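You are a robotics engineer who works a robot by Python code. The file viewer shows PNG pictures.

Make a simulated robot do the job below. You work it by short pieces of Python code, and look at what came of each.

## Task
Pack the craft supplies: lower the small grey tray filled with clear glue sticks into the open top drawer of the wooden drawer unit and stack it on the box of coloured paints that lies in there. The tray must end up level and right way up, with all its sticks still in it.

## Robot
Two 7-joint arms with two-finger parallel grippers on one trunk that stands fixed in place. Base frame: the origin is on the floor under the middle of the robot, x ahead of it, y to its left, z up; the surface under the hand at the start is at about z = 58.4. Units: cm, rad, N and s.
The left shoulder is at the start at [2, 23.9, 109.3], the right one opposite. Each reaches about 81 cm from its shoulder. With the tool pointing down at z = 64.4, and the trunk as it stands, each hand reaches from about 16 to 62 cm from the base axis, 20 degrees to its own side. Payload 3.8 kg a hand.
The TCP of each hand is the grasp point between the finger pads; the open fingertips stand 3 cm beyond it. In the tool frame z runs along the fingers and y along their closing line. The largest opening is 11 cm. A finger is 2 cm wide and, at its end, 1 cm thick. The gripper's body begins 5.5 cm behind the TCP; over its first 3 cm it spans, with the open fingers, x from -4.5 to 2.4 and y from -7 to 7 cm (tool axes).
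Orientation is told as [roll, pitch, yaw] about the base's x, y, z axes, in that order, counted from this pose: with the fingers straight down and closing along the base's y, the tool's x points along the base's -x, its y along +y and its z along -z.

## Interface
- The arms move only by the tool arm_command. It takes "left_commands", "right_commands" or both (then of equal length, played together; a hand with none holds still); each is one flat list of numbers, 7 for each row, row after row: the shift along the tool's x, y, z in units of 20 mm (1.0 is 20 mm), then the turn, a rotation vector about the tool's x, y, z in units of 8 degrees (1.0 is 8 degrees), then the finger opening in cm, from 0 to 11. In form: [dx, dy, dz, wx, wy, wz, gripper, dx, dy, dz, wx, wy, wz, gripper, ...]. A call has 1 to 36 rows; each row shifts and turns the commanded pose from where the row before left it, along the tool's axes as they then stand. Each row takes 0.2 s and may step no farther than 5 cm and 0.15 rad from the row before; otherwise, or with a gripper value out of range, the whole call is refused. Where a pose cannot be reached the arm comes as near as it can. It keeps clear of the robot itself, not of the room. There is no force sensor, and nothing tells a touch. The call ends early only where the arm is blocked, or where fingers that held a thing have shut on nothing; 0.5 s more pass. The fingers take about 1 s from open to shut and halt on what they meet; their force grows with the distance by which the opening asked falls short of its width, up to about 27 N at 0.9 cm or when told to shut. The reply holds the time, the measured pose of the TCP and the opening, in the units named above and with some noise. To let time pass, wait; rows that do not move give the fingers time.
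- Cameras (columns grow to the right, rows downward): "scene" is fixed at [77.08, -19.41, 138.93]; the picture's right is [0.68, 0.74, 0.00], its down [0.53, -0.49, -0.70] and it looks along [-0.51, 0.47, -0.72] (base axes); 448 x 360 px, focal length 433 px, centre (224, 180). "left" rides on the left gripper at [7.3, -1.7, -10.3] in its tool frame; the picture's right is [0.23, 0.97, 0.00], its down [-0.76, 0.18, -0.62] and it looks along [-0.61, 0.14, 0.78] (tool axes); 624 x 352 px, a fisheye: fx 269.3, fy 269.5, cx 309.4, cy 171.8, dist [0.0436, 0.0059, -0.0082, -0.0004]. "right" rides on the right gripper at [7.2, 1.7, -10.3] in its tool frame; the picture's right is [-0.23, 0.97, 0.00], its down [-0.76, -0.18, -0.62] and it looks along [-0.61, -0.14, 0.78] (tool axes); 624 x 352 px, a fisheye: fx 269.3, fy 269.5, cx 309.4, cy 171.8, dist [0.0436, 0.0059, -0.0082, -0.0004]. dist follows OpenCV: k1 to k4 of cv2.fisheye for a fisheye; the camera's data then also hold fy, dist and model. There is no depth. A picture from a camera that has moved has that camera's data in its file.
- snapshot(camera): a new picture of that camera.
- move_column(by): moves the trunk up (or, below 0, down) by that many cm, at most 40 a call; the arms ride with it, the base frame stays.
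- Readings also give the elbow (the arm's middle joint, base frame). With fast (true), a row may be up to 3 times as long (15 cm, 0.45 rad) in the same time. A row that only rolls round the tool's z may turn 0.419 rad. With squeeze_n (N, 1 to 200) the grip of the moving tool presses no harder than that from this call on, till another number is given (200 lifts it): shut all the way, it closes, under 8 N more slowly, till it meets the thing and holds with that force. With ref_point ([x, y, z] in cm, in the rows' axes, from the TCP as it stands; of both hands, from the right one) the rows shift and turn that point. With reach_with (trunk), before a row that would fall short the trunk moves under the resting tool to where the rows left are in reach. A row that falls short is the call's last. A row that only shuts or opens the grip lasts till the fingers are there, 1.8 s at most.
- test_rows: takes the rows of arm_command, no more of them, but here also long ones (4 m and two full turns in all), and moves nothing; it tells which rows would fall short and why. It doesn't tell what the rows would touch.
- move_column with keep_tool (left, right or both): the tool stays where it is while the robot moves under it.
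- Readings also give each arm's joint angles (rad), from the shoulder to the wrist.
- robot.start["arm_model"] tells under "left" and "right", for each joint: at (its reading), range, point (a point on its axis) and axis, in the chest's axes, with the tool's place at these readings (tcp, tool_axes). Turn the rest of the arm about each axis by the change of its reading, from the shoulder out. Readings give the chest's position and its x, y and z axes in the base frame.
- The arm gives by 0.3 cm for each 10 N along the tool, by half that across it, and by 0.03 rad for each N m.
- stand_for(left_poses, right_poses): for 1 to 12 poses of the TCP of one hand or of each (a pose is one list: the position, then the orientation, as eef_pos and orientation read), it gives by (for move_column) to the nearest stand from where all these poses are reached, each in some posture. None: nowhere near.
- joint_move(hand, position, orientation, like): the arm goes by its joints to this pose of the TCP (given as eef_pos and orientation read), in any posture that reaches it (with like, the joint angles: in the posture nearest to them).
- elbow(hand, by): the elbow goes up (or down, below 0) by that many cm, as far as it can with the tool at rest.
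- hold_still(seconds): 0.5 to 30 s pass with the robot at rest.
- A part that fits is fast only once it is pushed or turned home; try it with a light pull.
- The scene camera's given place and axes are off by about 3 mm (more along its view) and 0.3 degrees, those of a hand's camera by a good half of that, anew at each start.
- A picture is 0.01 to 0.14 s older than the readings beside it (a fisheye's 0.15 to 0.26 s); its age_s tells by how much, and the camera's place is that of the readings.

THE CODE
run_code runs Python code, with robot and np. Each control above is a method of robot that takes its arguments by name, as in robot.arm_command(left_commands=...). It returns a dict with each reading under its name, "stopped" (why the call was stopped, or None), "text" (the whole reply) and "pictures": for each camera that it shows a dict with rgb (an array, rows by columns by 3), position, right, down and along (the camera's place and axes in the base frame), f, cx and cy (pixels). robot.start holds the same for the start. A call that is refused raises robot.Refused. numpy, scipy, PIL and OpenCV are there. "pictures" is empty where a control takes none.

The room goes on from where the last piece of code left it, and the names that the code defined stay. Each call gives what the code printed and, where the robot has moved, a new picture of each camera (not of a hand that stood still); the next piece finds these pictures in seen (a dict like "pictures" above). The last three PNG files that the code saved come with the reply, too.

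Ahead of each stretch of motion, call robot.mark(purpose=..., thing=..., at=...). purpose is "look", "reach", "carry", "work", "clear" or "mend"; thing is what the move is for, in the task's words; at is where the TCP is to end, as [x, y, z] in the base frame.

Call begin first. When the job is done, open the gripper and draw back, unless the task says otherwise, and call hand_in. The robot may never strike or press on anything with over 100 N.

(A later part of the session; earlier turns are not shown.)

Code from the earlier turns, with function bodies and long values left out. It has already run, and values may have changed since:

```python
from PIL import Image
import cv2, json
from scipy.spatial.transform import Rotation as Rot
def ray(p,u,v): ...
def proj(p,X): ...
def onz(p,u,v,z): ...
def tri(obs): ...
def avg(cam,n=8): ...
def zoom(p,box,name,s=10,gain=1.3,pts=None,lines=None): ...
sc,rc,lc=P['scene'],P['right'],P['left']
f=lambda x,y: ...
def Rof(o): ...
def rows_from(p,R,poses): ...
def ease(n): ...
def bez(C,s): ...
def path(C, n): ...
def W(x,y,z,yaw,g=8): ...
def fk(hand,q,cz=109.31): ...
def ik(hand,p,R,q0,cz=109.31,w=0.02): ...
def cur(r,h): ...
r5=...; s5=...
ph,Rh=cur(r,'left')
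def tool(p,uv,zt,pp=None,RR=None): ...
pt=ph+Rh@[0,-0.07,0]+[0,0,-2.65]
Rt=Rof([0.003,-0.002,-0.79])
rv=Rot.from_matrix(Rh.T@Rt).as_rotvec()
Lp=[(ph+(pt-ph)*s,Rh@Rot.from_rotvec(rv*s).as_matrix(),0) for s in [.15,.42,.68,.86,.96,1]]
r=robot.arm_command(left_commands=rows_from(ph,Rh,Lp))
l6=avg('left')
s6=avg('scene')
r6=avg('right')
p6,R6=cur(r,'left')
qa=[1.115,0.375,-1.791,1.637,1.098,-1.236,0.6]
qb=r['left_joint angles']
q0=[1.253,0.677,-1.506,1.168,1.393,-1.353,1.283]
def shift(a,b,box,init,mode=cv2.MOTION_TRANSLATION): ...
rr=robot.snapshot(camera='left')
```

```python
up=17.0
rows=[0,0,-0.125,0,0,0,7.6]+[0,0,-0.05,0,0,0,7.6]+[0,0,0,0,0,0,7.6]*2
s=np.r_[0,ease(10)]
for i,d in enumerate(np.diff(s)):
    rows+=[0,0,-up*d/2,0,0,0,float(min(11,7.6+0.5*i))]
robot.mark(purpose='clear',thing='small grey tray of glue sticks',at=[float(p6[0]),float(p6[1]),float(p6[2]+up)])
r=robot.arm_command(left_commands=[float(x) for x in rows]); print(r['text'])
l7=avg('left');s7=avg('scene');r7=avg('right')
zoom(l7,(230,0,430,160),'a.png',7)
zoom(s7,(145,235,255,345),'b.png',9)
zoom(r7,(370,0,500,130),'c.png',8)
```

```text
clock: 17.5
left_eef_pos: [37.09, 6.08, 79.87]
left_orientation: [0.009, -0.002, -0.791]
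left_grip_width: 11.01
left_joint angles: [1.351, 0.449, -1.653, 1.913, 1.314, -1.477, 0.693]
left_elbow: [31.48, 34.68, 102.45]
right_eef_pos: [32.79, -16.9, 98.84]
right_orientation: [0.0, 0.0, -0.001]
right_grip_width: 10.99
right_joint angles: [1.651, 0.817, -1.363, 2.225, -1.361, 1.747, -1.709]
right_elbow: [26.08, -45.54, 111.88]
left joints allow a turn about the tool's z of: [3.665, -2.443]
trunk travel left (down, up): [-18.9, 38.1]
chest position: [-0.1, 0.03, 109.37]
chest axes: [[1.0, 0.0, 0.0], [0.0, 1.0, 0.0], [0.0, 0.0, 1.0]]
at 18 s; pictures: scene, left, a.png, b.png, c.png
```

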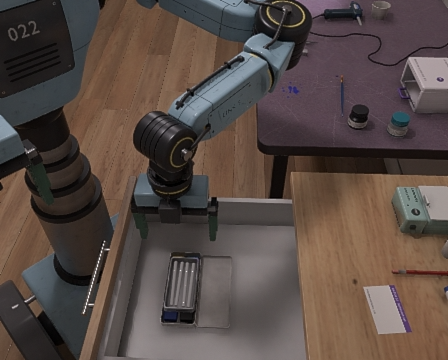

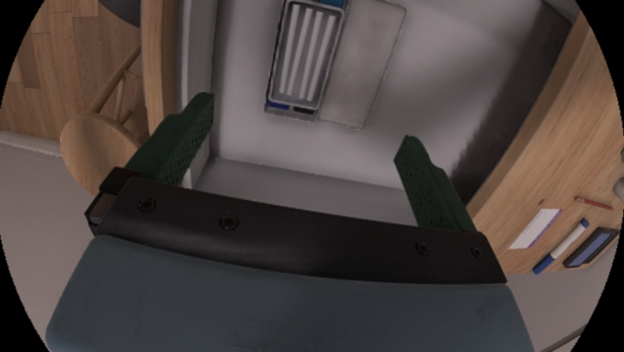

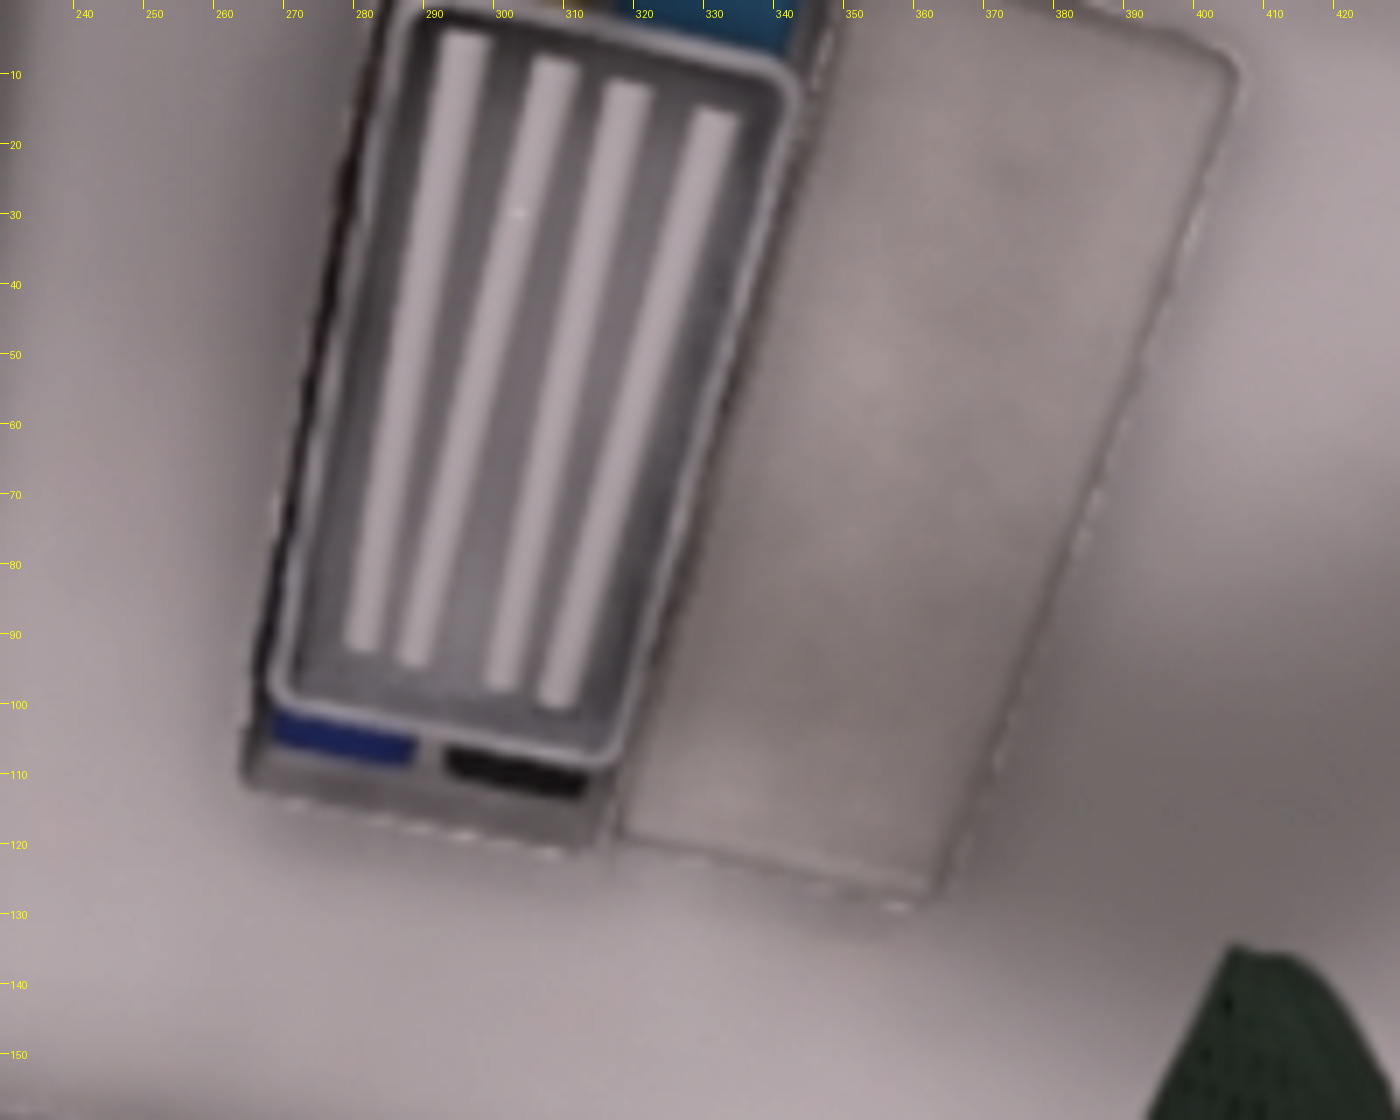

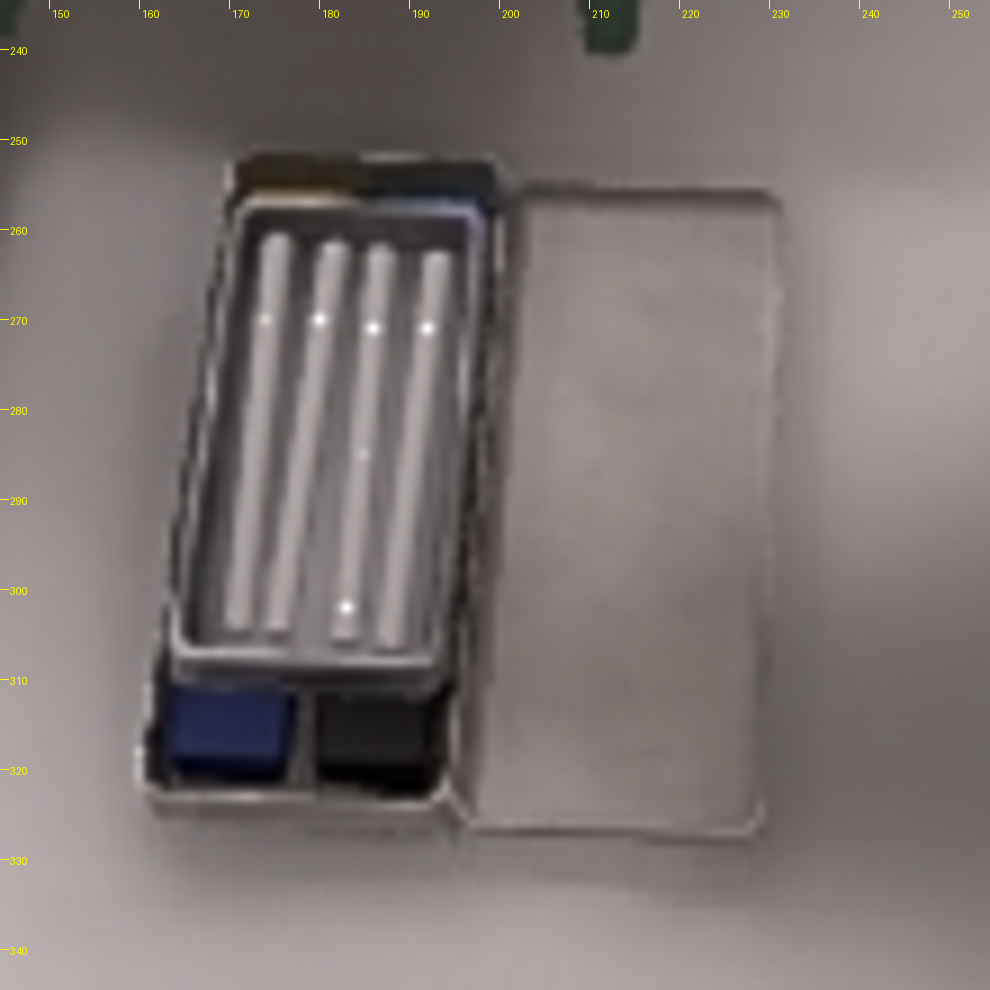

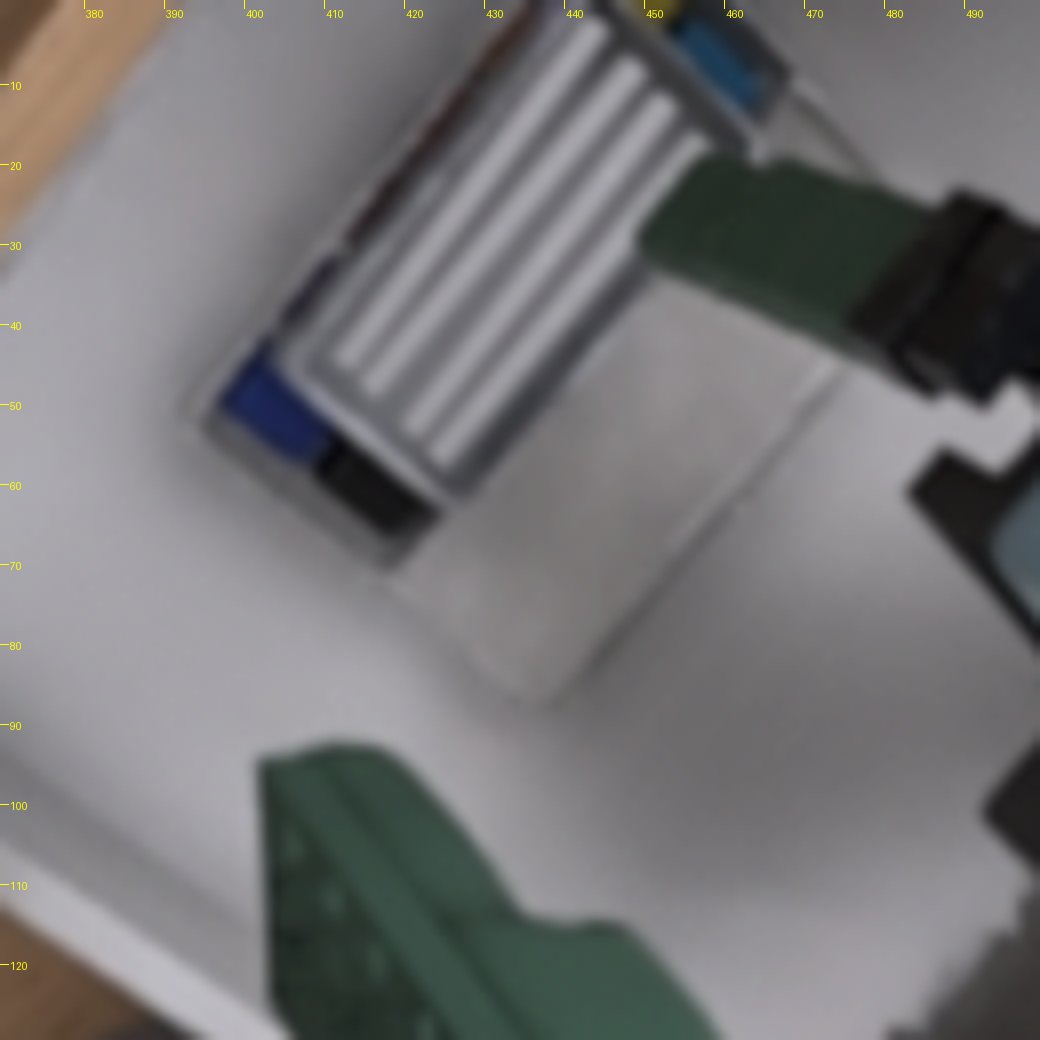

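```python
print('tin',shift(s6,s7,(163,313,205,330),(-4,0)),onz(s7,170.2,314,59.1)-onz(s7,174.2,314,59.1))
print('drawer',shift(s6,s7,(80,250,135,350),(0,0)),shift(sc,s7,(80,250,135,350),(0,0)))
Cn=[tri([(s7,163,307),(l7,267.3,101),(r7,404.8,45.7)]),tri([(s7,193.5,308),(l7,317,110.3),(r7,426.6,64.5)])]
print(Cn)
C2=np.array([tri([(s7,*a),(l7,*b)])[0] for a,b in [((163,307),(267.3,101)),((193.5,308),(317,110.3)),((198.2,257.3),(344.6,8.6)),((170.5,256.6),(286.3,-4.3))]])
St=np.array([tri([(s7,*a),(l7,*b)])[0] for a,b in [((171,304.3),(281,92.5)),((187.8,306),(308.7,100.8)),((193.2,262.3),(332.3,15)),((175.5,260.5),(296.5,4))]])
for X in (C2,St):
    c=np.linalg.lstsq(np.c_[X[:,:2],np.ones(4)],X[:,2],rcond=None)[0];print(X,'tilt deg',np.degrees(np.hypot(*c[:2])))
Image.fromarray(np.hstack([sc['rgb'],s7['rgb']])).resize((1792,720),Image.LANCZOS).save('a.png')
```

```text
tin (0.973, array([-3.91,  0.24])) [-0.53 -0.58  0.  ]
drawer (0.996, array([ 0.01, -0.02])) (0.99, array([-0.01, -0.02]))
[(array([38.89, -0.53, 61.05]), [0.13, 0.11, 0.14]), (array([43.09,  3.64, 60.98]), [0.19, 0.1, 0.18])]
[[38.97 -0.51 61.19]
 [43.15  3.69 61.18]
 [34.72 12.11 60.87]
 [30.51  7.87 60.81]] tilt deg 1.6771201370361333
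[[39.2   1.19 60.42]
 [41.81  3.35 60.56]
 [34.72 10.69 60.42]
 [31.8   8.2  60.41]] tilt deg 1.1657320835136311
at 18 s; pictures: a.png
```

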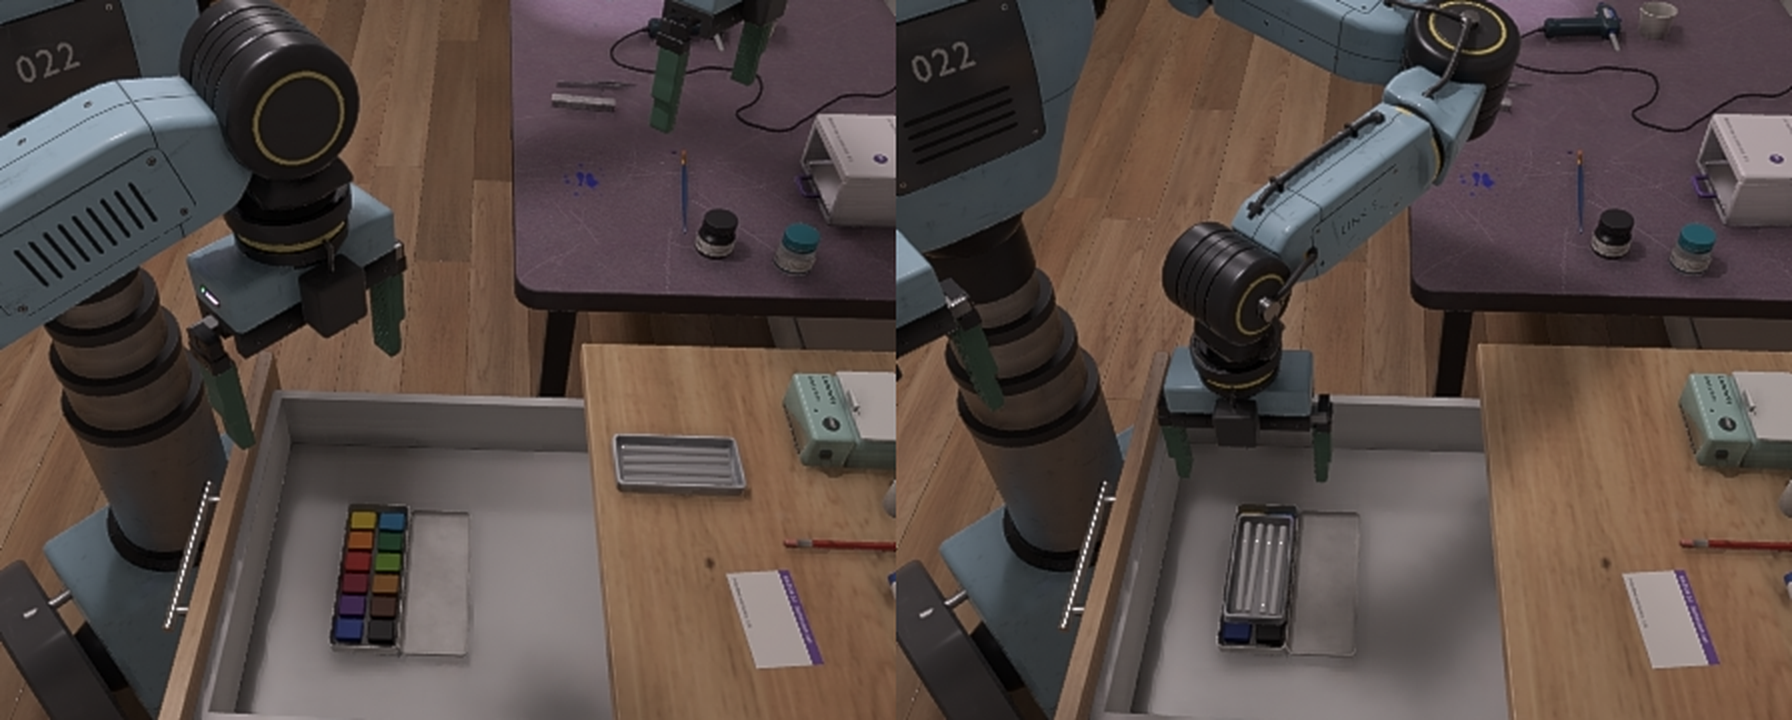

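Request:
hand_in()

```text
Handed in.
```

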